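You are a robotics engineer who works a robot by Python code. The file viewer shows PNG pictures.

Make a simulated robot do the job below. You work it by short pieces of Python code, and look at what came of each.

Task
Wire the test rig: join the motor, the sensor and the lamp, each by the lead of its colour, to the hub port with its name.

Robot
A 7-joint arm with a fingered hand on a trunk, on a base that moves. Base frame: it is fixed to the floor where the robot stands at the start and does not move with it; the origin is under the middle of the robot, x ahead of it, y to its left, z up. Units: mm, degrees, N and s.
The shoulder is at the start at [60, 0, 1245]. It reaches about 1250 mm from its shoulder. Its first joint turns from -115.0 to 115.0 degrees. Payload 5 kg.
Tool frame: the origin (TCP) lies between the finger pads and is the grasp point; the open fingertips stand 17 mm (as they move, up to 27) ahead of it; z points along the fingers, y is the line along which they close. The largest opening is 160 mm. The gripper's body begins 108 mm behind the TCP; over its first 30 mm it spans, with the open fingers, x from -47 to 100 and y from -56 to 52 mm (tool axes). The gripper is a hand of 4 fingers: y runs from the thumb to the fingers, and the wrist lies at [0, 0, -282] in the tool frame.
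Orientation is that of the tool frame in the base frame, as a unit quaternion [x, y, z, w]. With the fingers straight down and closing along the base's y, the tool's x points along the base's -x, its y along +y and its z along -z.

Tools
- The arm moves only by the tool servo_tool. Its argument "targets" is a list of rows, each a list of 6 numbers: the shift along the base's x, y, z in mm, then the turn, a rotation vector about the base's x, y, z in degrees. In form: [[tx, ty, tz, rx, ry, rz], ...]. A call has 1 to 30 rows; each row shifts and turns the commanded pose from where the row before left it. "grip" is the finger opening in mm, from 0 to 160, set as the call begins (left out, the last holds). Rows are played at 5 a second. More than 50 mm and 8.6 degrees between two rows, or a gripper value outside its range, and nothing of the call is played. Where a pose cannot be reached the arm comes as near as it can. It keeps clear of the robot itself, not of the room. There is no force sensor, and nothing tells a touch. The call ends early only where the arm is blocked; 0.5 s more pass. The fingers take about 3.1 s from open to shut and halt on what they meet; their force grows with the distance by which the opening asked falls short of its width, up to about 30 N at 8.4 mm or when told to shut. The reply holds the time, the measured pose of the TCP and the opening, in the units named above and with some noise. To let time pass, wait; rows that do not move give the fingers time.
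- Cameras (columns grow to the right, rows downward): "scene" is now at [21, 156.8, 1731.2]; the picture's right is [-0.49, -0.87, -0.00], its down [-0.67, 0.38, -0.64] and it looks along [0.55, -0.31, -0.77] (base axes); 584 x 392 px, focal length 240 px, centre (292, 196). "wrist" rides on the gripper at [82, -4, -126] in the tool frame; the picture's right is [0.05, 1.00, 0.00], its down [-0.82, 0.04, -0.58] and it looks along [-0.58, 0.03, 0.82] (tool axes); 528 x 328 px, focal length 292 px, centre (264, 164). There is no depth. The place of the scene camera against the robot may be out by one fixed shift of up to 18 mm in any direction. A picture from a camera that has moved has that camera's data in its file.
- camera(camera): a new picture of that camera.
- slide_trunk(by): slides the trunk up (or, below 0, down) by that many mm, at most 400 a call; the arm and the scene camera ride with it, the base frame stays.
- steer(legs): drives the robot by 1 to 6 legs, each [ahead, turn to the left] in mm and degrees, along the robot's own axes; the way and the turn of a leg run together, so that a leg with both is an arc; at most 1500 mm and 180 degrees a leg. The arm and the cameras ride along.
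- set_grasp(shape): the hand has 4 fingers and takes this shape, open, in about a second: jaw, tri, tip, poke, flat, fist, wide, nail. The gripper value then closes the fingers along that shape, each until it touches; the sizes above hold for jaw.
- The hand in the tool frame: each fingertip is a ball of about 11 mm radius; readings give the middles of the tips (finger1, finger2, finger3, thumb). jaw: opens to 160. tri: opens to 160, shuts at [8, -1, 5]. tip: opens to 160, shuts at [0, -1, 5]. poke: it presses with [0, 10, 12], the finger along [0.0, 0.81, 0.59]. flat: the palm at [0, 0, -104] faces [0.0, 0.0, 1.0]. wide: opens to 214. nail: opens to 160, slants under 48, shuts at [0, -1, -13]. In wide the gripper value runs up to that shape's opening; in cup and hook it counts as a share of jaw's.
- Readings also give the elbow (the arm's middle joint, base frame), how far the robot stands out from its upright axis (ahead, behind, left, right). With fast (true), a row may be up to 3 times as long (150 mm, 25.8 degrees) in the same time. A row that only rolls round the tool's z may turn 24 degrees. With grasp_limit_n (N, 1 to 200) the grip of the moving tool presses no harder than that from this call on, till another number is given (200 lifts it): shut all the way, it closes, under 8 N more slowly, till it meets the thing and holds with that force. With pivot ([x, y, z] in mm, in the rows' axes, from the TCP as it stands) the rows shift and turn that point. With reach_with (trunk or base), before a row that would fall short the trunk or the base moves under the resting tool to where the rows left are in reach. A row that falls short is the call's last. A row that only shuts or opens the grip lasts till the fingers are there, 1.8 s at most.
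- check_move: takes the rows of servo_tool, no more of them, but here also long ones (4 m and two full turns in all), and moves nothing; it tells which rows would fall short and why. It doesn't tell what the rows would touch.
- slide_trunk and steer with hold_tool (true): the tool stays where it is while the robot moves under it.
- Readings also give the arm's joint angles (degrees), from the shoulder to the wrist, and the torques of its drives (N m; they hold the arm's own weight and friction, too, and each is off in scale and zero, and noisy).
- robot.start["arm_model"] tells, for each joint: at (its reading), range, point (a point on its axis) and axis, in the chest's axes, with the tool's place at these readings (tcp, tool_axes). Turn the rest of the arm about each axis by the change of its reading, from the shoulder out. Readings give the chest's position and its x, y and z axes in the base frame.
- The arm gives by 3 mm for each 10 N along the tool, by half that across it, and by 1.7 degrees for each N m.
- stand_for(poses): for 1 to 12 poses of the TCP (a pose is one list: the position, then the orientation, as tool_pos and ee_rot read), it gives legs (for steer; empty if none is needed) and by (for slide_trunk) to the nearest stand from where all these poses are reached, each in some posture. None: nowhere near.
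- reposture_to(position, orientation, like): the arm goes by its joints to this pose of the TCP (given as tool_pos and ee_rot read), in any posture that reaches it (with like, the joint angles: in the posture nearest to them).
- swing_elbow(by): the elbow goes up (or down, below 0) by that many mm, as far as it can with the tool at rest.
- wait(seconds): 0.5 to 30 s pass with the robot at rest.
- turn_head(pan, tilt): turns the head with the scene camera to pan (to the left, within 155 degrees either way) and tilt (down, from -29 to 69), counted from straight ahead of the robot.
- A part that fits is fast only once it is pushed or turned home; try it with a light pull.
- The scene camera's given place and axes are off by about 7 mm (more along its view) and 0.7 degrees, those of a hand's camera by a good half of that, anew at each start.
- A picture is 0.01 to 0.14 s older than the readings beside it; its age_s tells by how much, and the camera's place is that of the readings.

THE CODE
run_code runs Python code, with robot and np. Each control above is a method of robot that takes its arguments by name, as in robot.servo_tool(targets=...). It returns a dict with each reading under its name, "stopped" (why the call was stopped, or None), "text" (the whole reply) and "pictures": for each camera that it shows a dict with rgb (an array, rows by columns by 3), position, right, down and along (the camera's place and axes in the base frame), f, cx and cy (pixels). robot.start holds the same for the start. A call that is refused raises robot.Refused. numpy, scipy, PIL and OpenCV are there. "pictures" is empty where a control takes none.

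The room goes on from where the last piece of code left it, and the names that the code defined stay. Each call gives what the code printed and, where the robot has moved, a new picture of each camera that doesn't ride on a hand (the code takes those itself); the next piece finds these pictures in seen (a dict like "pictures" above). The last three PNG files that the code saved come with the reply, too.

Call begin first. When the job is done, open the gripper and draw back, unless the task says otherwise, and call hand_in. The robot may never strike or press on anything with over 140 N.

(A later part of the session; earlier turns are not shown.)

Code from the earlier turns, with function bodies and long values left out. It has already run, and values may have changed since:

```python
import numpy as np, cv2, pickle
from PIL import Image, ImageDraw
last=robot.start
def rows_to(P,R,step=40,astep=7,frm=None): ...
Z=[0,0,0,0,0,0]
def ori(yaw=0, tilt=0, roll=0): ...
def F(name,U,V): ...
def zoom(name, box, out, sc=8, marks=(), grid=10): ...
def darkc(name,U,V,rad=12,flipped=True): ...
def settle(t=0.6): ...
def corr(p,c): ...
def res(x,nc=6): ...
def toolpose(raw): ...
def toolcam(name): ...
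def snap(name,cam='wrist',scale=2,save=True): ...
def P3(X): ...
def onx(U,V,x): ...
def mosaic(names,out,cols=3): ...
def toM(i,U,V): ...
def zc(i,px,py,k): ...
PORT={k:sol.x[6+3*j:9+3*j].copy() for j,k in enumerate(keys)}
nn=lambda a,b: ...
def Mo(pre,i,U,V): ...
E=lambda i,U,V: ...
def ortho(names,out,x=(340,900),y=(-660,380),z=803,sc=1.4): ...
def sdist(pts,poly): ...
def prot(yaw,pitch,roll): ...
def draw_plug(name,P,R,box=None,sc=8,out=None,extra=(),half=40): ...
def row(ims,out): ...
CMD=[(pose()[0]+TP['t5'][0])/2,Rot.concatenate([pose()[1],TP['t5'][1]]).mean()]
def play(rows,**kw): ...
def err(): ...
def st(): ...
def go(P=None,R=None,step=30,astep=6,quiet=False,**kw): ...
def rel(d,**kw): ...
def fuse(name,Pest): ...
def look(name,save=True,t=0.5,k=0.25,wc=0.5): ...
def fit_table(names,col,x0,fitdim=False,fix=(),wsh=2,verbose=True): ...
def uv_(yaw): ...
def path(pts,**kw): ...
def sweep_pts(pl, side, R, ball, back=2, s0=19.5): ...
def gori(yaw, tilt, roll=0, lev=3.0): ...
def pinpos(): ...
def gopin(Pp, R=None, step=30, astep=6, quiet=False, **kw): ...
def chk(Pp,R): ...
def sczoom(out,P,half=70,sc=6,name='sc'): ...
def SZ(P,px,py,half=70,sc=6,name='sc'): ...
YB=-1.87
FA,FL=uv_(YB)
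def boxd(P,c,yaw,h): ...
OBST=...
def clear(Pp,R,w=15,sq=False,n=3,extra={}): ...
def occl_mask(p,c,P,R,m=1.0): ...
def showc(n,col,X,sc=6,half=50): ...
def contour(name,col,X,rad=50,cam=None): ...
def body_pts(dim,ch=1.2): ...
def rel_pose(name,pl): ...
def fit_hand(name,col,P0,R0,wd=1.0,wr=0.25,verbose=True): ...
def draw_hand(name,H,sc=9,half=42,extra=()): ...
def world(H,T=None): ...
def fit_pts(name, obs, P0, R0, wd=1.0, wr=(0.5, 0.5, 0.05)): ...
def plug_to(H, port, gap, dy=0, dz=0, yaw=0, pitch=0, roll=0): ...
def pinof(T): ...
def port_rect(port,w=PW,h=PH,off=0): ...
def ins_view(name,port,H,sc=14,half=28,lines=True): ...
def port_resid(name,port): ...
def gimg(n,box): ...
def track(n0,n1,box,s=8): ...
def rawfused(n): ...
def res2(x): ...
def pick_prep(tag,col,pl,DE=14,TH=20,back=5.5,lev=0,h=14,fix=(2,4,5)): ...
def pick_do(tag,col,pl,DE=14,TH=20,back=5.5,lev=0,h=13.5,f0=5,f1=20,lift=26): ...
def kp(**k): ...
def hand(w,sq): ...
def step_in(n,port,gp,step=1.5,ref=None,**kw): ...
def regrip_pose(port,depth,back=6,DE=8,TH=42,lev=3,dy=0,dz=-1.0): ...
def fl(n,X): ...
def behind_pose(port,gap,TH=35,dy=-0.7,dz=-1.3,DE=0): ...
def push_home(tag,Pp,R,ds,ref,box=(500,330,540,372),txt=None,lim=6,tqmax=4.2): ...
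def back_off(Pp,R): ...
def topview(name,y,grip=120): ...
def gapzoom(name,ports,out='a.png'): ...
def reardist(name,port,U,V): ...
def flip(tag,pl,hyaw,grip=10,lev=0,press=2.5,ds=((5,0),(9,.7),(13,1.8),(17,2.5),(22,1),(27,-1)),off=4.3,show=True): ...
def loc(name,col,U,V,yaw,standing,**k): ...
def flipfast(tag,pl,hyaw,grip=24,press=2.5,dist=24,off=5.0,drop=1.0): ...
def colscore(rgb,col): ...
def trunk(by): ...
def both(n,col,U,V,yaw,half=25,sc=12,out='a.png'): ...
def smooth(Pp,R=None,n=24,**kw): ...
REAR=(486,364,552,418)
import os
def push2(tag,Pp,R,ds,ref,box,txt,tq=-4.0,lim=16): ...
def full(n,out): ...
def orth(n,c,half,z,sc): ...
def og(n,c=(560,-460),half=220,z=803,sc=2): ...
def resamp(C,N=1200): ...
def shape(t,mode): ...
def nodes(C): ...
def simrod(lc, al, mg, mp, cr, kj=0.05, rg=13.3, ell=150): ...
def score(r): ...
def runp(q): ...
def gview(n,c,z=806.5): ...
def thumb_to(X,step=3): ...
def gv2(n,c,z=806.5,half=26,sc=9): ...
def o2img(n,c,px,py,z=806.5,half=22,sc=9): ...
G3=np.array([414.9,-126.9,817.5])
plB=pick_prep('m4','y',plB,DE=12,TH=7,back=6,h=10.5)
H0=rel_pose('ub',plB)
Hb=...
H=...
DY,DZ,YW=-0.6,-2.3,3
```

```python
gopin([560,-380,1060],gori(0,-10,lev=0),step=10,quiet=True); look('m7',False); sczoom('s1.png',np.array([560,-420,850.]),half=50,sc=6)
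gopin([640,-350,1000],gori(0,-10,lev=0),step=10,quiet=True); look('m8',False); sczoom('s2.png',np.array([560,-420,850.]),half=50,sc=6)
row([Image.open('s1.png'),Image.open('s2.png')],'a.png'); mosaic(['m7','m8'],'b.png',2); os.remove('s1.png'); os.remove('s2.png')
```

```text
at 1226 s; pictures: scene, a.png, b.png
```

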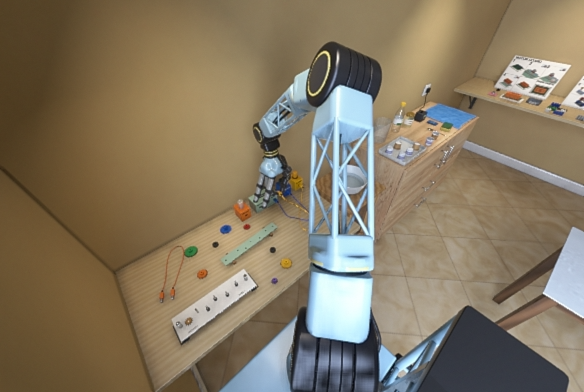

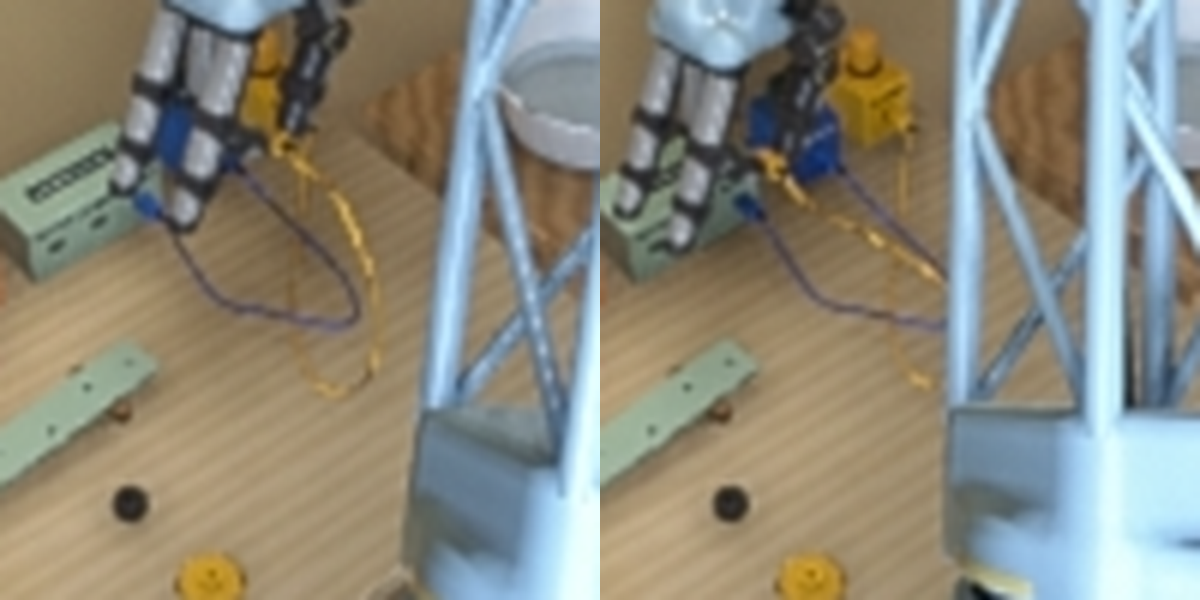

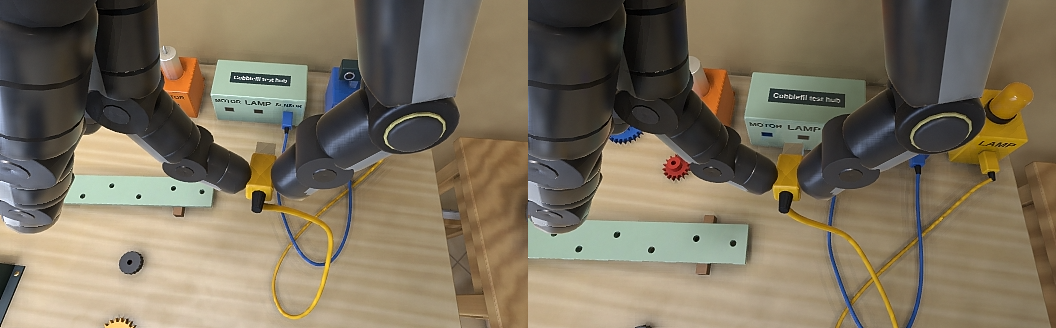

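```python
T=plug_to(H,'hL',24,dz=70,yaw=YW); go(*T,step=10,quiet=True); look('m9',False); sczoom('b.png',np.array([560,-420,850.]),half=50,sc=6)
T=plug_to(H,'hL',20,dz=22,yaw=YW); go(*T,step=8,quiet=True)
step_in('i0','hL',20,4); print(port_resid('i0','hL'),last['fingertips'])
print('moved in hand',track('ud','i0',REAR),track('ud','i0',(500,298,558,322)))
ins_view('i0','hL',H,sc=11,half=42).save('a.png'); full('i0','c.png')
```

```text
i0 20 err [-0.4 -0.6 -0.5] w 11.2 tq [0.27, -0.14, -0.32] rear 
[ 0.73 -1.49] [[29.4, 105.0, 0.7], [0.6, 14.3, 5.7], [-30.7, 105.3, 0.3], [0.5, -19.5, 4.5]]
moved in hand [0.5 1. ] [0.5 0. ]
i0 gap 20.2 left -0.8 up -2.5 ypr [ 3.3 -0.  -0.3]
at 1233 s; pictures: scene, b.png, a.png, c.png
```

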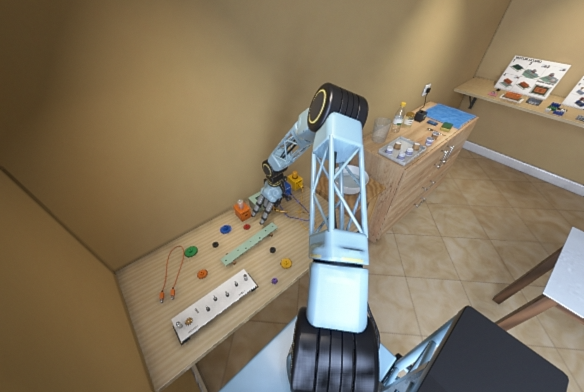

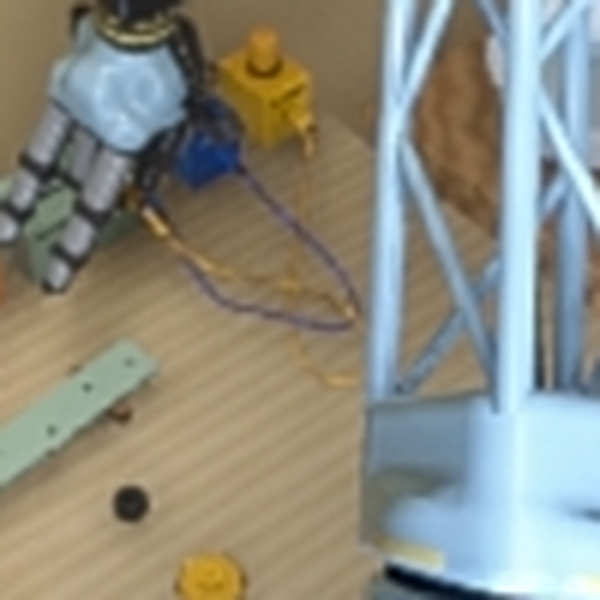

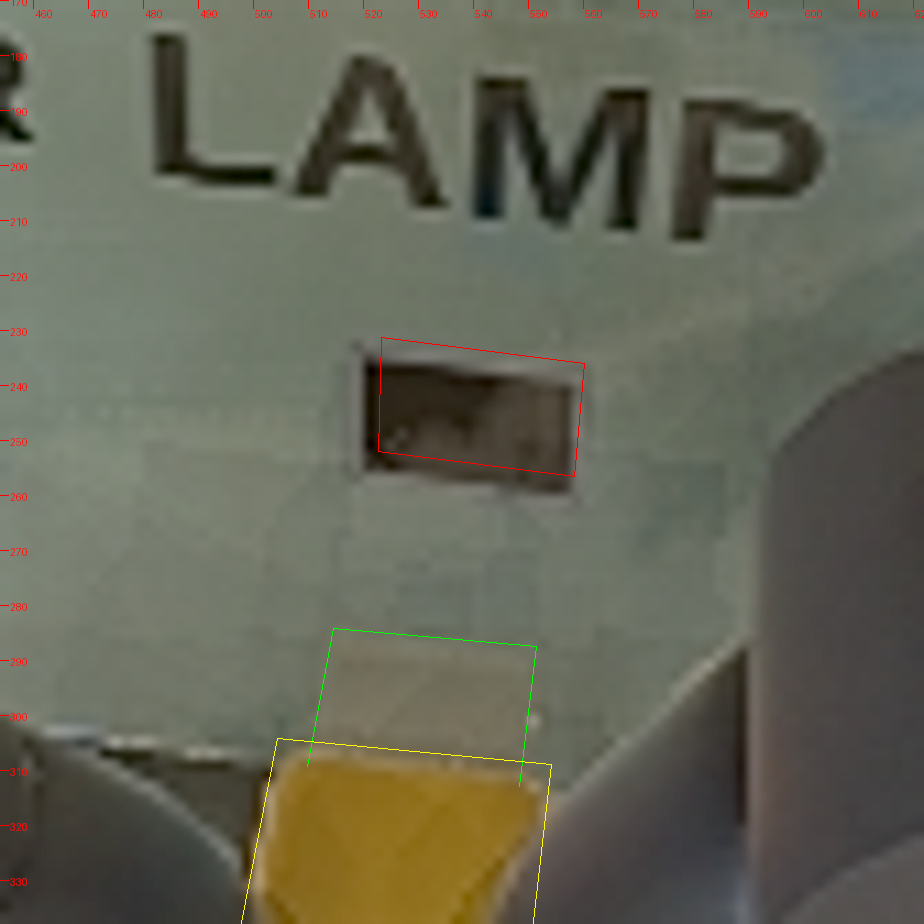

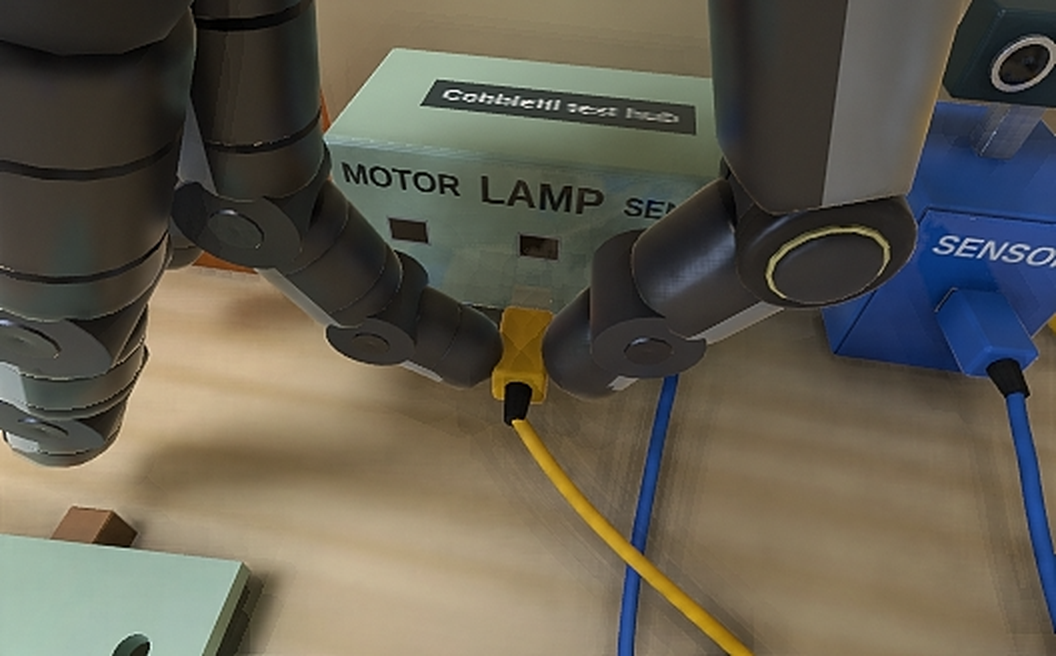

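```python
DY,DZ=0.5,-1.9
step_in('i1','hL',3,3,ref='i0'); step_in('i2','hL',0,1,ref='i0'); print(last['fingertips'])
row([ins_view(n,'hL',H,lines=False,sc=16,half=24) for n in['i1','i2']],'a.png')
```

```text
i1 3 err [ 1.1 -0.7 -0.1] w 11.2 tq [0.32, -0.1, -0.33] rear [0. 0.]
i2 0 err [ 0.3 -0.6 -0.5] w 11.2 tq [0.22, -0.07, -0.36] rear [0. 0.]
[[29.4, 105.0, 0.7], [0.6, 14.3, 5.7], [-30.7, 105.3, 0.3], [0.5, -19.5, 4.5]]
i1 gap 2.5 left 0.2 up -1.9 ypr [ 3.3  0.  -0.3]
i2 gap -0.2 left 0.3 up -2.2 ypr [ 3.3 -0.1 -0.3]
at 1237 s; pictures: scene, a.png
```

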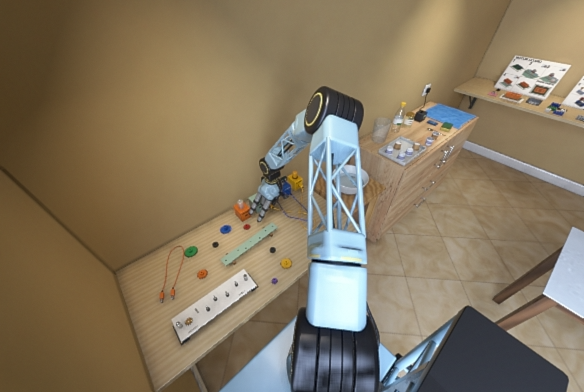

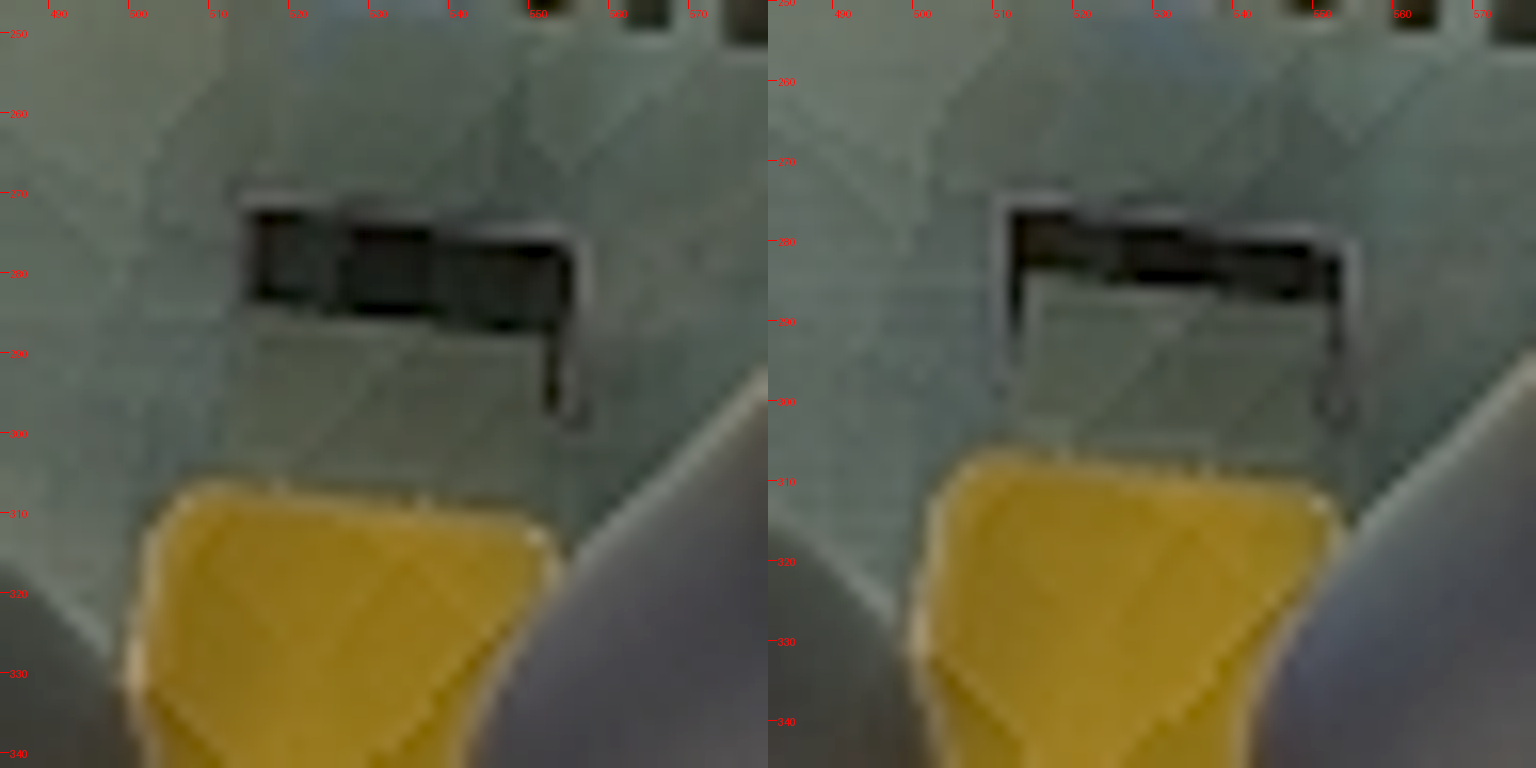

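```python
DY,DZ=0.8,-1.4
done=[]
for n,gp in(('i4',-2.5),('i5',-5),('i6',-7.5),('i7',-9.5)):
    step_in(n,'hL',gp,1,ref='i0'); print('   ',last['fingertips'][2]); done.append(n)
    if np.abs(track('i0',n,REAR)).max()>3: break
row([ins_view(n,'hL',H,lines=False,sc=6,half=36) for n in done],'a.png')
```

```text
i4 -2.5 err [-1.  -1.1  1. ] w 11.2 tq [0.32, -0.45, -0.35] rear [0.  0.5]
    [-30.7, 105.3, 0.3]
i5 -5 err [-1.2 -0.9  0.6] w 11.3 tq [0.35, -1.38, -0.18] rear [0.  0.5]
    [-30.7, 105.3, 0.3]
i6 -7.5 err [-2.8 -0.2  0.6] w 11.4 tq [0.6, -1.73, -0.02] rear [0.  0.5]
    [-30.7, 105.3, 0.3]
i7 -9.5 err [-3.2 -0.1  0.4] w 11.4 tq [0.65, -2.39, 0.03] rear [0.  0.5]
    [-29.9, 107.3, 0.5]
i4 gap -2.1 left 0.3 up -0.8 ypr [ 3.3  0.1 -0.2]
i5 gap -4.4 left 0.4 up -1.1 ypr [ 3.4 -0.  -0.4]
i6 gap -6.1 left 1.1 up -1.1 ypr [ 3.8 -0.1 -0.2]
i7 gap -7.9 left 1.2 up -1.2 ypr [ 4.1 -0.  -0.1]
at 1242 s; pictures: scene, a.png
```

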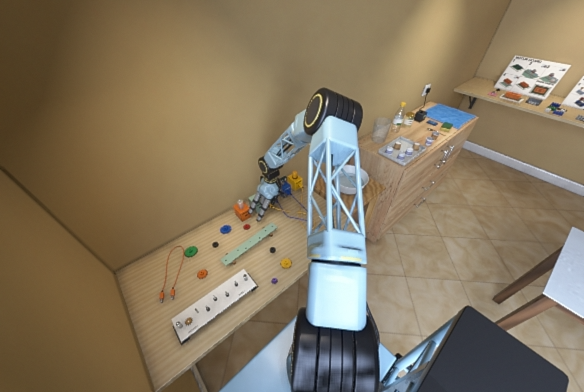

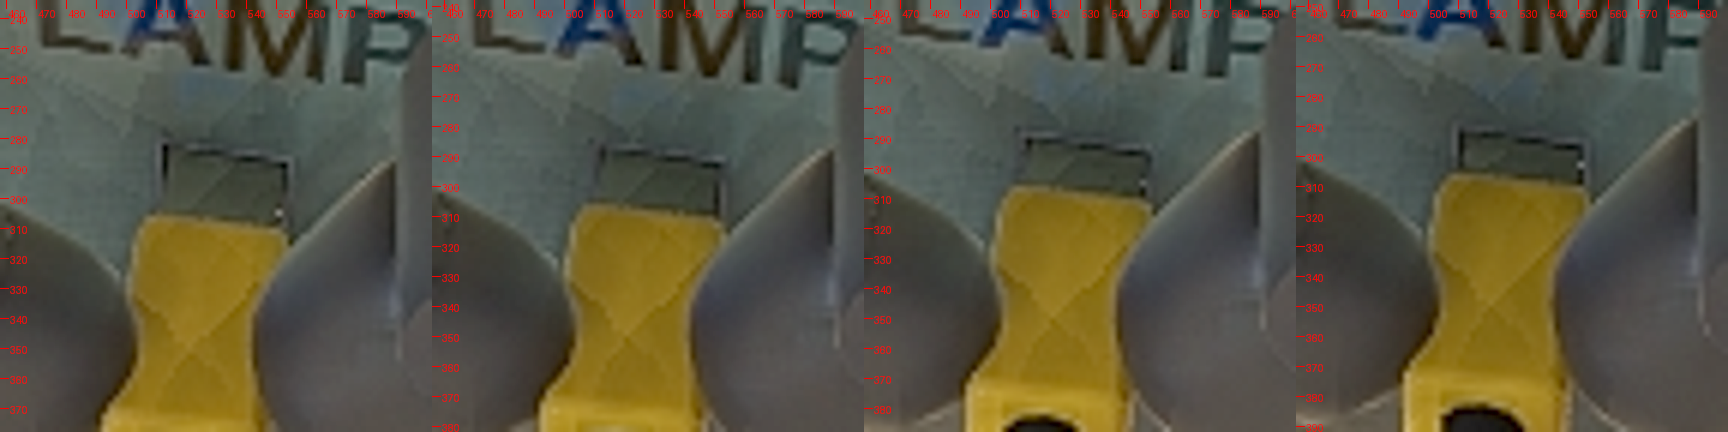

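```python
step_in('i8','hL',-11.2,1,ref='i0'); print('   ',last['fingertips'][2])
step_in('i9','hL',-8.6,1,ref='i0')
play([Z],grip=21,grasp_limit_n=200); settle(2.5); look('ia',False)
rel(-4*FA+[0,0,24],step=5,quiet=True); look('ib'); print(last['fingertips'])
row([zoom(n,(440,230,620,450),None,4) for n in['i8','i9','ia','ib']],'a.png')
OBST['pS']=(PORT['hS']-13*FA-[0,0,1.5],-1.87,[13,7.3,6])
for TH in (30,40):
  for lev in (2,-4):
    for DE in (0,5):
        Pp,R=regrip_pose('hL',6.5,back=5,DE=DE,TH=TH,lev=lev,dy=0,dz=-0.6); print(TH,lev,DE,clear(Pp,R,21,0,2),clear(Pp+6.5*FA,R,11,1,4))
```

```text
i8 -11.2 err [-4.7 -0.1  0.2] w 11.4 tq [0.75, -2.76, 0.16] rear [0.  0.5]
    [-29.7, 107.5, -1.5]
i9 -8.6 err [-2.5  0.1  0.2] w 11.4 tq [0.86, -1.54, 0.16] rear [0. 0.]
[[30.2, 105.6, 1.1], [0.3, 19.3, 5.3], [-29.7, 100.1, 1.5], [-0.2, -22.1, 4.3]]
30 2 0 [(-2.4, 'thi', 'pS'), (-0.9, 'f3_0', 'motor')] [(-2.5, 'thi', 'pS'), (-2.3, 'f3_0', 'motor'), (4.8, 'f3_1', 'motor'), (6.2, 'th', 'hub')]
30 2 5 [(-3.9, 'thi', 'pS'), (3.0, 'th', 'pS')] [(-3.5, 'f3_0', 'motor'), (-2.8, 'thi', 'pS'), (4.6, 'th', 'hub'), (8.0, 'th', 'pS')]
30 -4 0 [(-7.4, 'f3_0', 'motor'), (1.6, 'thi', 'pS')] [(-2.3, 'f3_0', 'motor'), (0.1, 'f3_1', 'motor'), (1.0, 'thi', 'pS'), (1.9, 'f1_0', 'table')]
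30 -4 5 [(0.0, 'thi', 'pS'), (3.1, 'th', 'pS')] [(-4.4, 'f3_0', 'motor'), (0.5, 'thi', 'pS'), (1.9, 'f1_0', 'table'), (2.3, 'f3_1', 'motor')]
40 2 0 [(-2.0, 'thi', 'pS'), (2.9, 'th', 'pS')] [(-3.5, 'thi', 'pS'), (-2.3, 'f3_0', 'motor'), (5.7, 'f1_0', 'table'), (6.3, 'th', 'hub')]
40 2 5 [(-4.3, 'thi', 'pS'), (3.0, 'th', 'pS')] [(-4.4, 'thi', 'pS'), (-1.3, 'f3_0', 'motor'), (4.7, 'th', 'hub'), (5.7, 'f1_0', 'table')]
40 -4 0 [(-3.1, 'f3_0', 'motor'), (2.0, 'thi', 'pS')] [(-2.3, 'f3_0', 'motor'), (-1.9, 'f1_0', 'table'), (0.1, 'thi', 'pS'), (2.0, 'f3_1', 'motor')]
40 -4 5 [(-0.3, 'thi', 'pS'), (3.0, 'th', 'pS')] [(-4.2, 'f3_0', 'motor'), (-1.9, 'f1_0', 'table'), (-1.2, 'thi', 'pS'), (5.9, 'th', 'hub')]
at 1251 s; pictures: scene, ib.png, a.png
```

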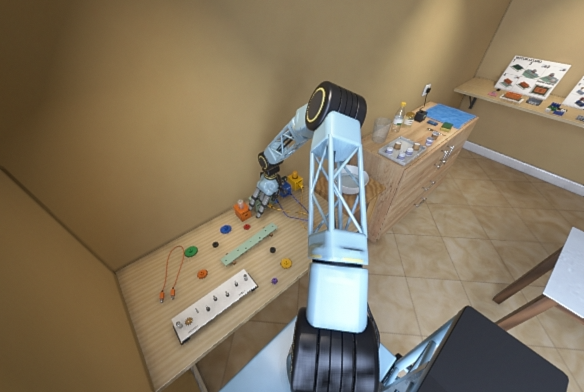

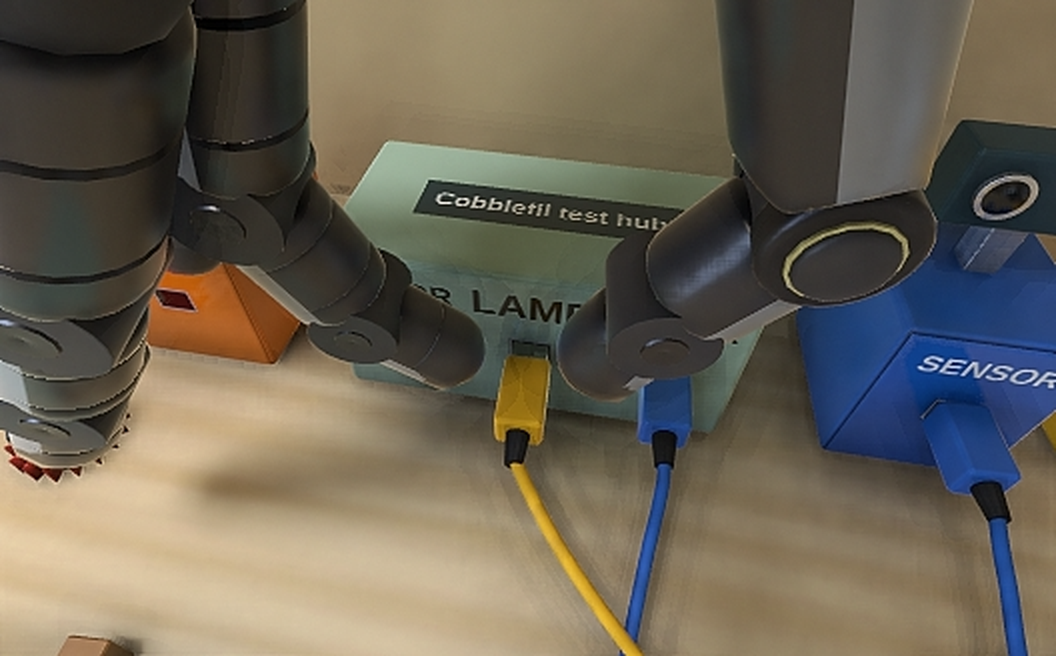

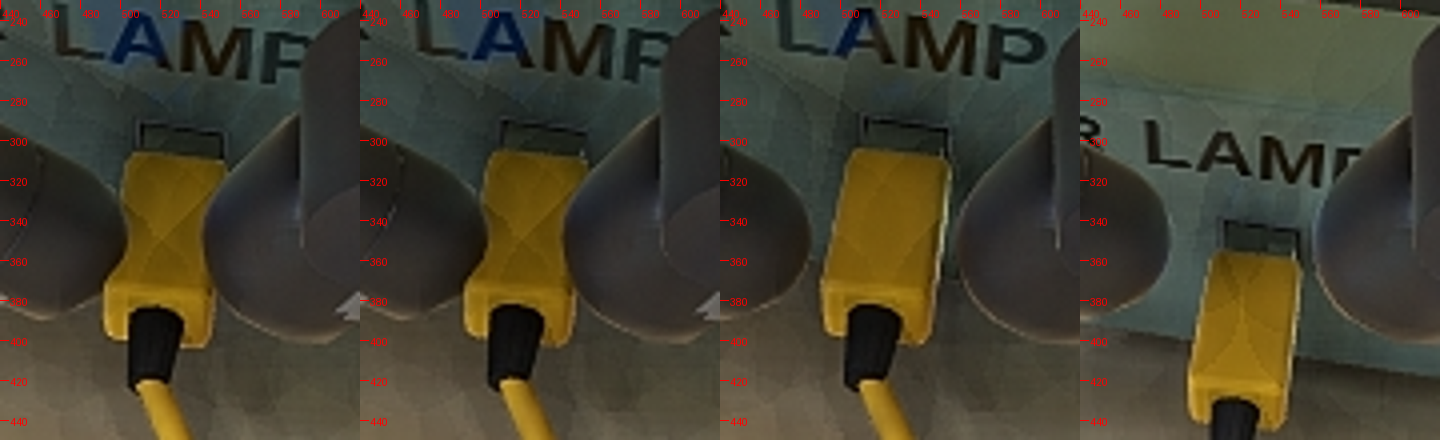

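```python
print(hand(11,1)); print('rear',reardist('ib','hL',518,418))
out=[]
for TH in (25,35,45):
  for lev in (0,-3,-6):
    for DE in (-4,0,4):
      for back,dz in ((5,1.5),(7,1.5)):
        Pp,R=regrip_pose('hL',6.5,back=back,DE=DE,TH=TH,lev=lev,dy=0,dz=dz)
        c=clear(Pp,R,21,0,8)+clear(Pp+6.5*FA,R,11,1,8)
        out.append((min(a for a,b,o in c if b[:2] not in('f1','f3')),min(a for a,b,o in c if b[:2] in('f1','f3')),TH,lev,DE,back))
out.sort(reverse=True); print(out[:24])
```

```text
{'f2': ([0, 16.0, 6], 11), 'f2d': ([0, 36.9, -8], 13), 'f2p': ([0, 52.2, -47], 15), 'th': ([0, -17.5, 4], 12), 'thi': ([0, -30.5, -13.5], 14), 'thm': ([0, -55.2, -48], 18), 'cam': ([82, -4, -126], 28), 'palm': ([0, 0, -130], 60), 'f1_0': ([30, 94, 4], 11), 'f1_1': ([30, 88, -20], 13), 'f1_2': ([30, 73, -59], 15), 'f3_0': ([-30, 94, 4], 11), 'f3_1': ([-30, 88, -20], 13), 'f3_2': ([-30, 73, -59], 15), 'wrist': ([0, 0, -282], 55), 'wr2': ([0, 0, -210], 55)}
rear 31.3
[(4.0, -10.5, 45, -6, -4, 7), (3.8, -14.5, 35, -6, -4, 7), (3.7, -17.9, 25, -6, -4, 7), (3.6, -12.5, 45, -6, -4, 5), (3.5, -16.5, 35, -6, -4, 5), (3.4, -3.7, 45, -6, 0, 7), (3.4, -5.8, 35, -6, 0, 7), (3.4, -15.1, 25, -3, -4, 7), (3.4, -19.9, 25, -6, -4, 5), (3.3, -9.2, 25, -6, 0, 7), (3.3, -10.7, 35, -3, -4, 7), (3.2, -4.0, 25, -6, 4, 7), (3.2, -4.0, 25, -6, 4, 5), (3.2, -5.8, 45, -3, -4, 7), (3.2, -7.8, 35, -6, 0, 5), (3.2, -11.2, 25, -6, 0, 5), (3.2, -17.1, 25, -3, -4, 5), (3.0, -3.9, 35, -6, 4, 7), (3.0, -6.5, 25, -3, 0, 7), (2.7, -8.5, 25, -3, 0, 5), (2.6, -3.9, 35, -6, 4, 5), (2.6, -12.7, 35, -3, -4, 5), (2.5, -4.2, 25, -3, 4, 7), (2.4, -3.8, 45, -6, 0, 5)]
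at 1251 s; pictures: none, as the robot has not moved
```

```python
Pp,R=regrip_pose('hL',5.8,back=6,DE=2,TH=38,lev=-3,dy=0,dz=1.3)
print(clear(Pp,R,21,0,4),clear(Pp+7*FA,R,11,1,5))
rel(-18*FA+[0,0,15],step=6,quiet=True,grip=22)
gopin(Pp+[0,0,45]-8*FA,R,step=8,astep=5,quiet=True); settle(1.5); print(last['fingertips'])
gopin(Pp+[0,0,8],R,step=6,quiet=True); look('k1',False)
gopin(Pp,R,step=3,quiet=True); print(look('k2',False,t=1,k=0).round(1),last['joint torques'])
row([zoom(n,(420,240,720,440),None,6) for n in('k1','k2')],'a.png')
```

```text
[(2.8, 'thi', 'pS'), (3.0, 'th', 'pS'), (3.4, 'f3_0', 'motor'), (6.7, 'f1_0', 'red')] [(-3.2, 'f3_0', 'motor'), (0.9, 'thi', 'pS'), (2.0, 'f1_0', 'table'), (4.7, 'f3_1', 'motor'), (7.6, 'f2', 'hub')]
[[30.5, 124.4, -14.7], [-0.2, 21.4, 6.7], [-30.2, 122.4, -13.4], [0.0, -24.1, 3.3]]
[ 0.   0.4  0.6  0.2 -0.3 -0.1] [-0.66, -45.43, 8.01, -7.73, 0.22, -1.08, -0.22]
at 1260 s; pictures: scene, a.png
```

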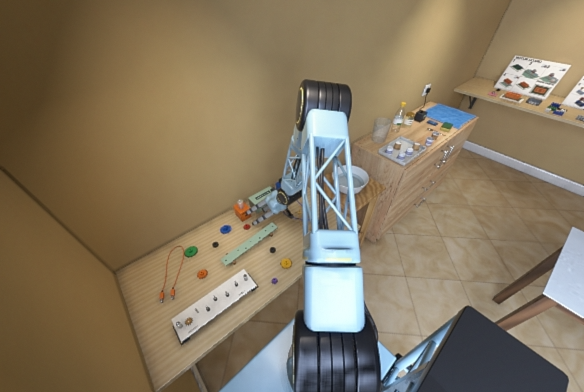

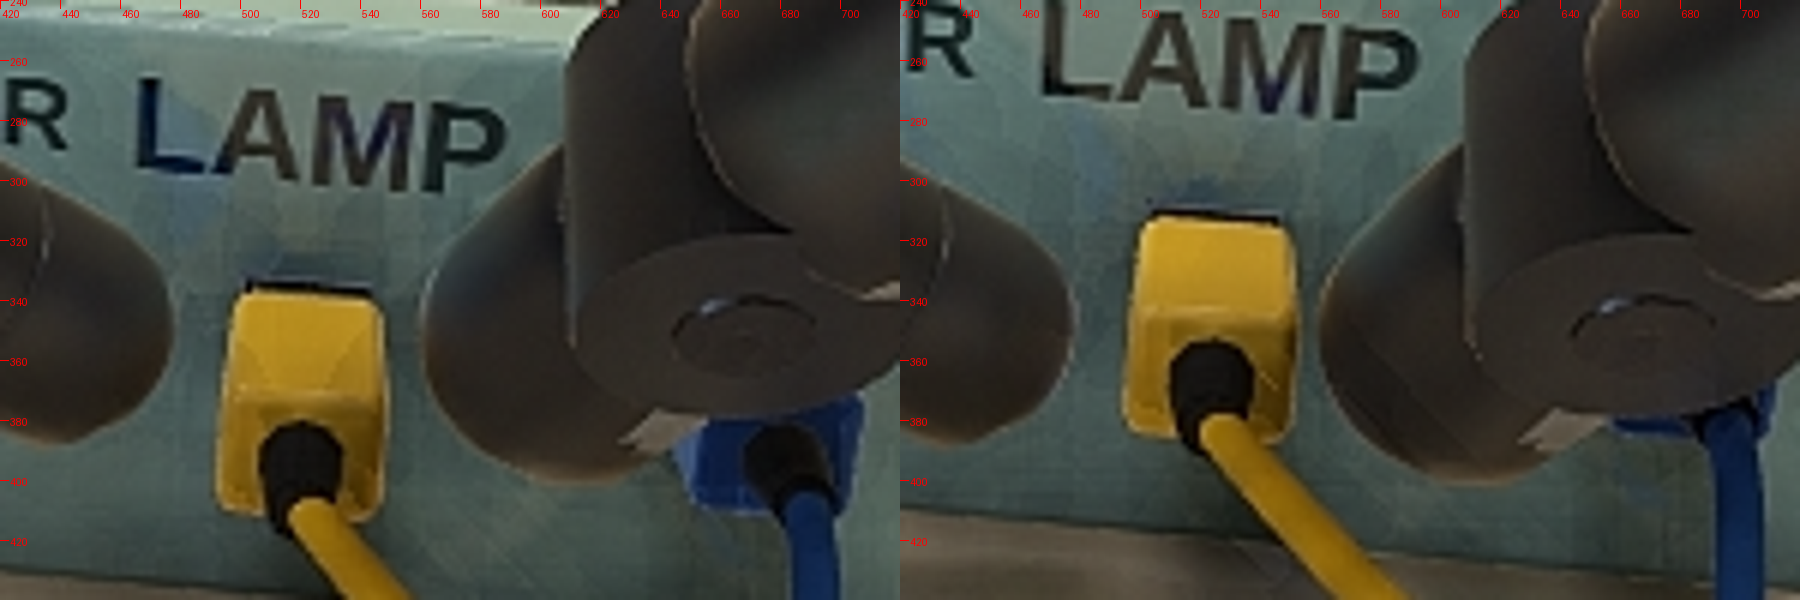

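```python
Pp=Pp-1.2*FL-[0,0,0.8]
gopin(Pp,R,step=1,quiet=True); look('k2',False,k=0)
play([Z],grip=0,grasp_limit_n=20); print(look('k3',False,t=2.5,k=0).round(1)); print(last['width'],last['fingertips'],last['joint torques'])
ns=push2('n',Pp,R,[2,4,6,8,9.5,11,12.5,14],'k3',(500,340,540,385),(470,243,585,278),tq=-5.2,lim=8)
row([zoom(n,(440,230,620,430),None,4) for n in ['k2','k3']+ns[-3:]],'a.png')
```

```text
[ 0.2 -0.1 -0.3  0.2 -0.4  0.5]
12.0 [[29.8, 93.4, 5.0], [0.0, 15.8, 5.4], [-30.2, 107.5, -1.6], [0.3, -16.5, 2.4]] [0.01, -45.84, 7.07, -8.16, 0.71, -1.17, 0.09]
2 moved 0.3 err [-1.7 -0.2 -0.1] w 12.0 tq [-48.24, 8.52, -10.86, 0.86, -2.14, 0.11] rear [0. 0.] txt [-0.5  1. ]
4 moved 1.1 err [-2.8  0.6 -0.3] w 12.0 tq [-48.59, 9.96, -12.35, 0.94, -2.64, 0.16] rear [0.  0.5] txt [-1.  0.]
6 moved 0.5 err [-5.5  0.1 -0.5] w 12.1 tq [-48.32, 11.81, -13.15, 1.0, -3.18, 0.18] rear [-0.5  0.5] txt [-1.  -0.5]
8 moved 1.3 err [-6.7  0.7  0. ] w 12.1 tq [-50.33, 11.98, -14.29, 1.08, -4.01, 0.39] rear [-0.5  0.5] txt [-1.   0.5]
9.5 moved 3.0 err [-6.5  0.1  0.2] w 12.2 tq [-49.74, 15.18, -15.09, 1.13, -4.35, 0.49] rear [-0.5  1. ] txt [-1.5 -0.5]
11 moved 3.0 err [-8.   0.4  0.1] w 12.2 tq [-50.33, 15.57, -15.9, 1.09, -4.68, 0.49] rear [-1.   0.5] txt [-1.5 -0.5]
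12.5 moved 3.1 err [-9.4  0.   0.1] w 12.3 tq [-50.86, 16.86, -17.07, 1.18, -5.2, 0.5] rear [-0.5  1. ] txt [-2.  -0.5]
14 moved 3.2 err [-10.8  -0.3   0. ] w 12.4 tq [-51.42, 18.39, -18.56, 1.41, -5.93, 0.66] rear [-1.  1.] txt [-2.  0.]
at 1273 s; pictures: scene, a.png
```

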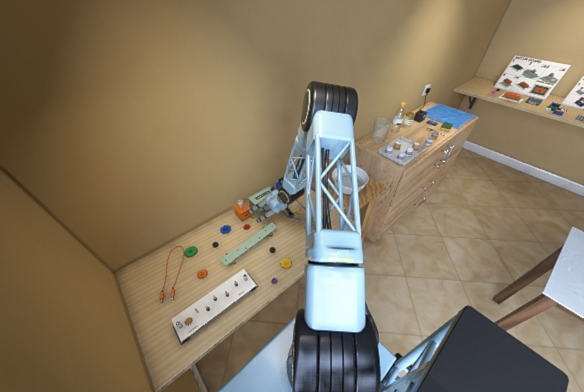

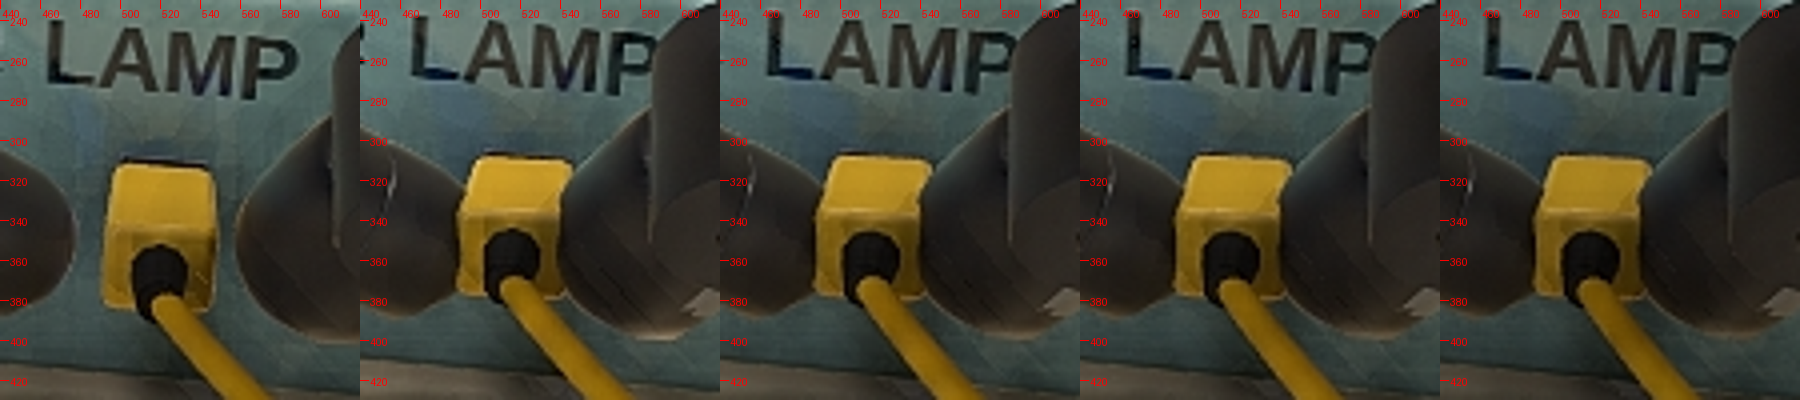

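```python
push_home('n',Pp,R,[9,4.5],'k3',box=(500,340,540,385),lim=20)
play([Z],grip=22,grasp_limit_n=200); settle(2.5); print(last['fingertips'])
rel(-3*FA+[0,0,14],step=5,quiet=True); rel(-20*FA+[0,0,40],step=8,quiet=True)
topview('j8',-383); gapzoom('j8',['hL','hS']); full('j8','b.png')
```

```text
9 moved 2.6 err [-6.4  0.  -0.3] w 12.3 tq [-49.68, 13.63, -14.74, 1.33, -3.74, 0.51] rear [-1.  0.] txt 
4.5 moved 2.6 err [-1.8  0.5  0.4] w 12.2 tq [-46.27, 9.19, -9.72, 1.16, -1.65, 0.45] rear [-0.5 -0.5] txt 
[[29.8, 93.4, 5.0], [-0.2, 20.1, 6.1], [-29.8, 108.9, -1.8], [-0.6, -22.2, 2.9]]
at 1289 s; pictures: scene, a.png, b.png
```

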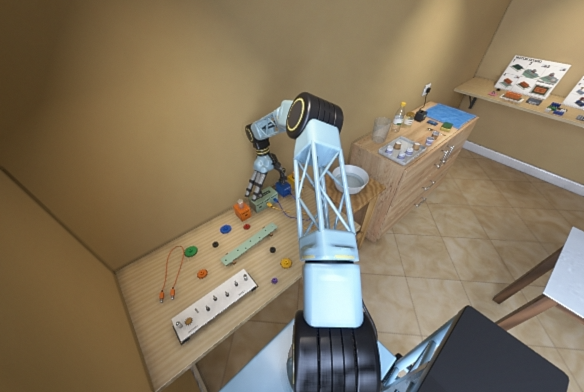

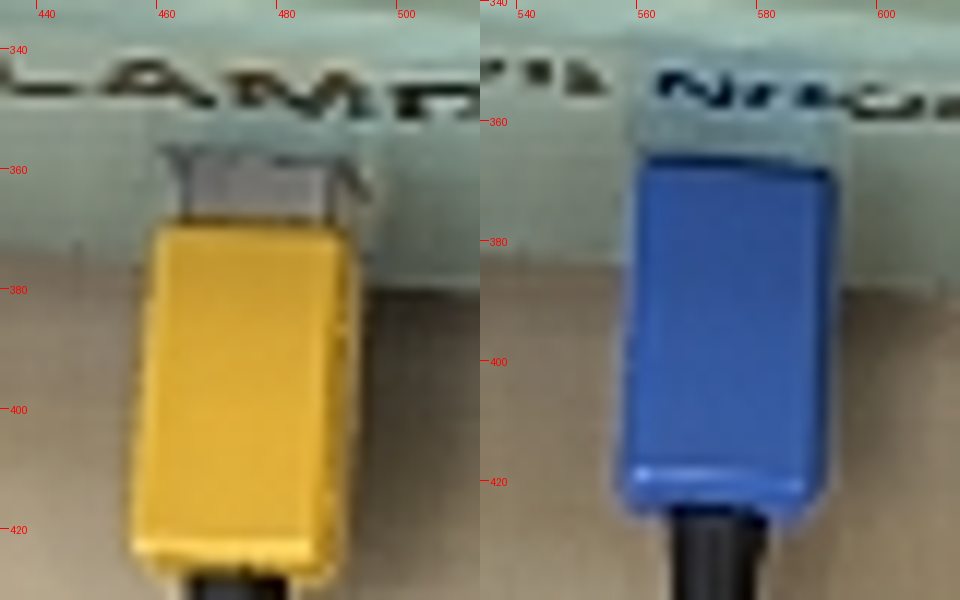

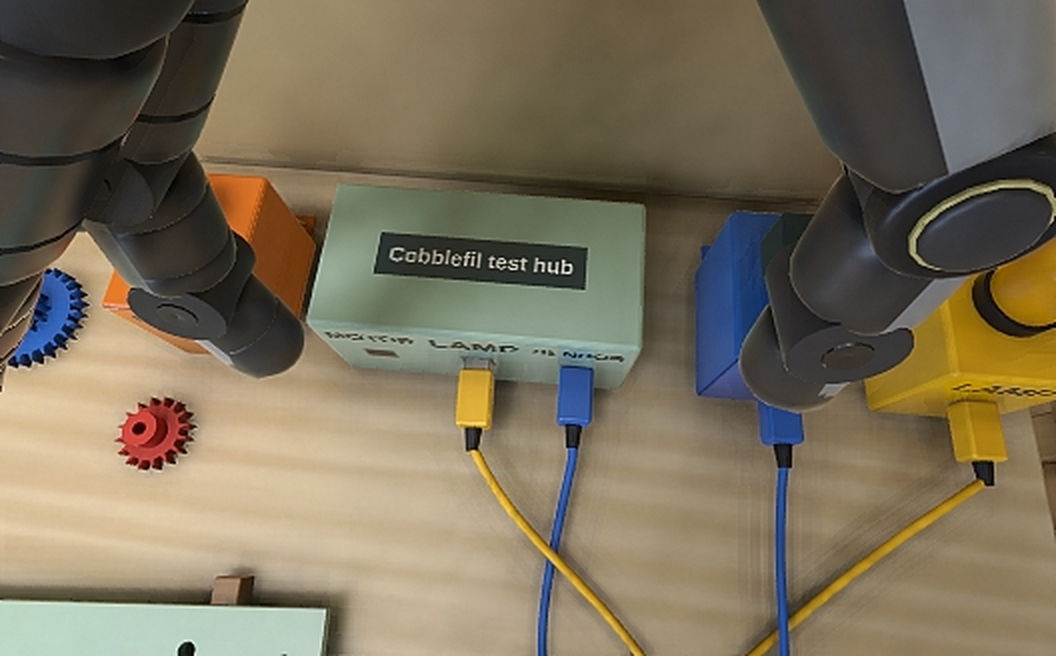

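```python
print(reardist('j8','hL',472,423),reardist('j8','hS',574,419.5))
Pp,R=behind_pose('hL',6.8,dy=-1.0,dz=-0.2,DE=2); R=gori(YB+2,35,lev=0)
print(clear(Pp,R,20,0,4),clear(Pp+8*FA,R,5,1,5))
gopin([690,-362,925],gori(0,10,lev=0),grip=20,step=15,quiet=True); gopin(Pp+[0,0,32],R,step=12,quiet=True); settle(1.5)
gopin(Pp+[0,0,8],R,step=6,quiet=True); look('k1',False)
gopin(Pp,R,step=3,quiet=True); print(look('k2',False,t=1,k=0).round(1),last['joint torques'],last['fingertips'])
row([zoom(n,(420,240,720,440),None,6) for n in('k1','k2')],'a.png')
```

```text
30.4 24.5
[(8.2, 'th', 'pS'), (11.7, 'thi', 'pS'), (18.9, 'f1_0', 'red'), (19.6, 'f1_0', 'table')] [(4.2, 'f3_0', 'motor'), (5.7, 'f1_0', 'table'), (6.7, 'thi', 'pS'), (10.8, 'th', 'pS'), (16.4, 'f3_0', 'hub')]
[ 1.2  0.3 -0.2  0.2  0.1 -0.3] [-0.41, -44.81, 9.28, -8.08, 0.2, -0.97, -0.24] [[30.4, 125.0, -14.8], [0.6, 21.1, 5.9], [-30.2, 124.3, -13.3], [-0.9, -22.5, 3.8]]
at 1298 s; pictures: scene, a.png
```

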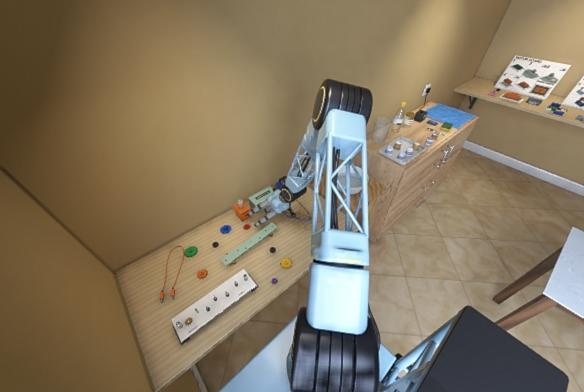

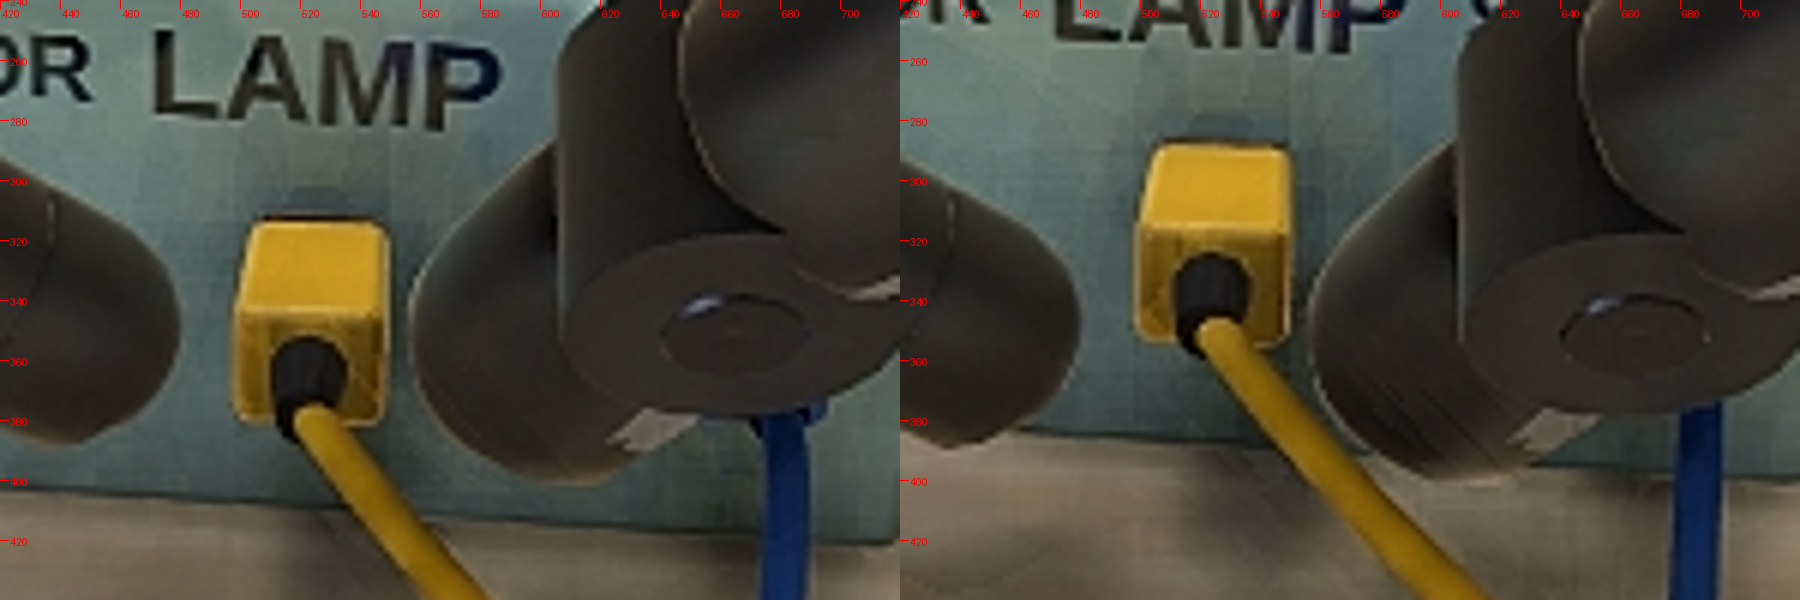

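```python
Pp=Pp-0.9*FL
gopin(Pp,R,step=1,quiet=True); look('k2',False,k=0)
play([Z],grip=0,grasp_limit_n=25); print(look('k3',False,t=2.5,k=0).round(1)); print(last['width'],last['fingertips'],last['joint torques'])
ns=push2('n',Pp,R,[2,4,6,8,9.5,11,12.5,14,15.5,17],'k3',(498,286,546,322),(470,228,590,256),tq=-5.4,lim=11)
row([zoom(n,(440,220,620,420),None,4) for n in ['k2','k3']+ns[-3:]],'a.png')
```

```text
[-1.1  0.5  0.3  0.3  0.1 -0.1]
0.3 [[29.7, 94.8, 3.8], [-0.3, 10.1, 6.3], [-30.4, 94.8, 4.2], [0.1, -12.3, 4.0]] [-0.47, -45.22, 9.69, -8.05, 0.35, -1.24, -0.34]
2 moved -0.8 err [-2.8  0.4  0.2] w 0.3 tq [-46.31, 11.36, -9.0, 0.18, -1.86, -0.35] rear [ 0.  -0.5] txt [-0.5 -0.5]
4 moved 0.8 err [-3.3 -0.6  0.9] w 0.3 tq [-47.64, 12.28, -10.76, 0.26, -2.64, -0.23] rear [-1.  0.] txt [-1.5  0. ]
6 moved 1.9 err [-4.1  0.5  0.4] w 0.3 tq [-48.1, 13.83, -12.55, 0.43, -3.47, -0.24] rear [-1.  0.] txt [-1.5  0. ]
8 moved 4.1 err [-3.9 -0.2  0.4] w 0.3 tq [-48.6, 14.16, -13.52, 0.39, -3.52, -0.15] rear [-0.5 -1. ] txt [-1.   0.5]
9.5 moved 4.4 err [-5.1  0.6  0.4] w 0.4 tq [-48.51, 13.83, -14.29, 0.36, -3.82, -0.44] rear [-1.  0.] txt [-1.  2.]
11 moved 5.6 err [-5.4  0.1  0.5] w 0.4 tq [-48.3, 14.19, -13.85, 0.37, -3.69, -0.33] rear [-1.  0.] txt [-2.   2.5]
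12.5 moved 6.3 err [-6.2 -0.   0.3] w 0.1 tq [-49.99, 15.17, -14.56, 0.38, -4.2, -0.34] rear [-0.5 -1. ] txt [-1.   1.5]
14 moved 5.9 err [-8.   0.5  0.6] w 0.2 tq [-50.4, 16.57, -16.45, 0.38, -4.68, -0.18] rear [-0.5 -0.5] txt [-1.   2.5]
15.5 moved 6.5 err [-8.9  1.9  0.6] w 0.3 tq [-51.58, 17.03, -17.83, 0.44, -5.47, -0.28] rear [-0.5 -0.5] txt [-1.   2.5]
at 1313 s; pictures: scene, a.png
```

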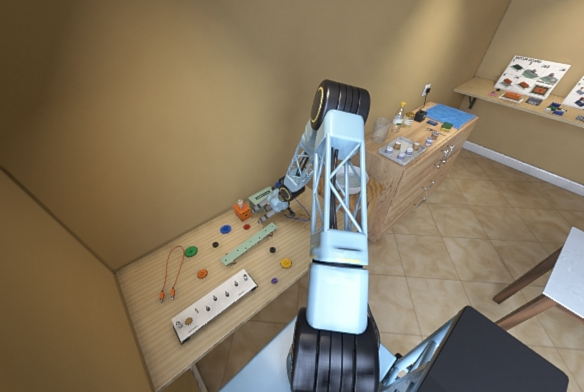

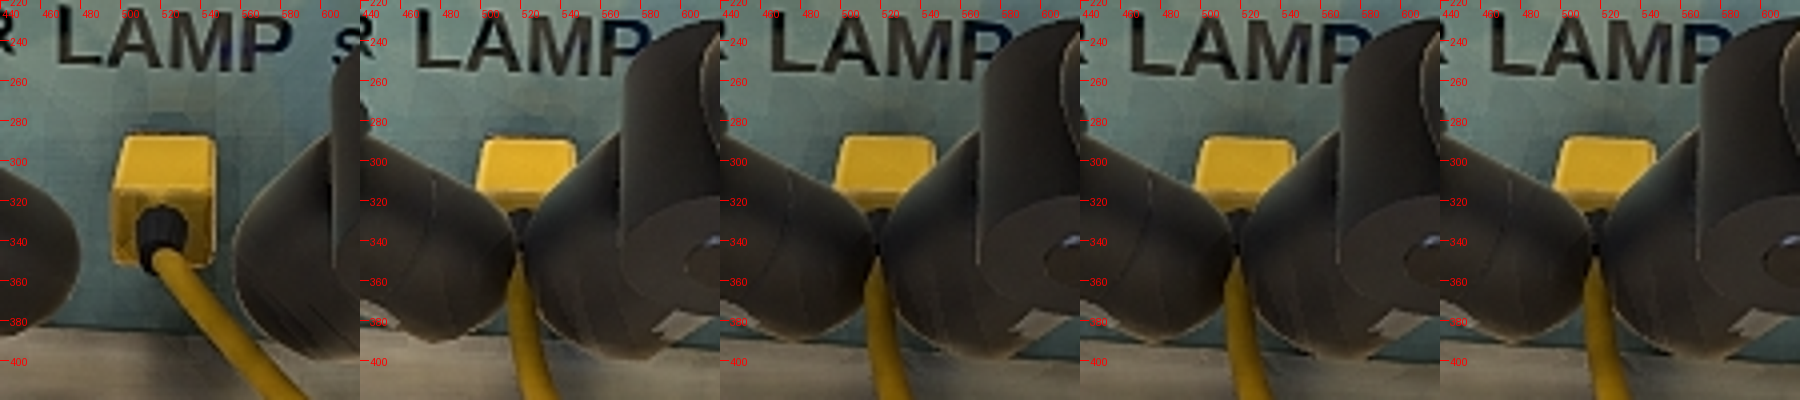

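```python
push_home('n',Pp,R,[11,7.5],'k3',box=(498,286,546,322),lim=20)
play([Z],grip=24,grasp_limit_n=200); settle(2.5); print(last['fingertips'])
rel(-1*FA+[0,0,16],step=5,quiet=True); rel(-15*FA+[0,0,40],step=8,quiet=True)
topview('j8',-383); gapzoom('j8',['hL','hS'])
gopin([600,-420,1020],gori(0,-15,lev=0),step=15,quiet=True); gopin([540,-400,1050],gori(0,-15,lev=0),step=15,quiet=True); look('m2')
```

```text
11 moved 7.1 err [-3.8  1.2  0.6] w 0.3 tq [-49.09, 13.59, -14.86, 0.48, -3.72, -0.35] rear [-0.5 -0.5] txt 
7.5 moved 6.2 err [-1.2  0.7  0.4] w 0.2 tq [-46.24, 10.28, -10.16, 0.33, -2.01, -0.22] rear [0. 0.] txt 
[[29.7, 124.9, -15.6], [0.5, 23.4, 6.4], [-30.1, 123.4, -13.2], [0.1, -24.6, 4.0]]
at 1332 s; pictures: scene, a.png, m2.png
```

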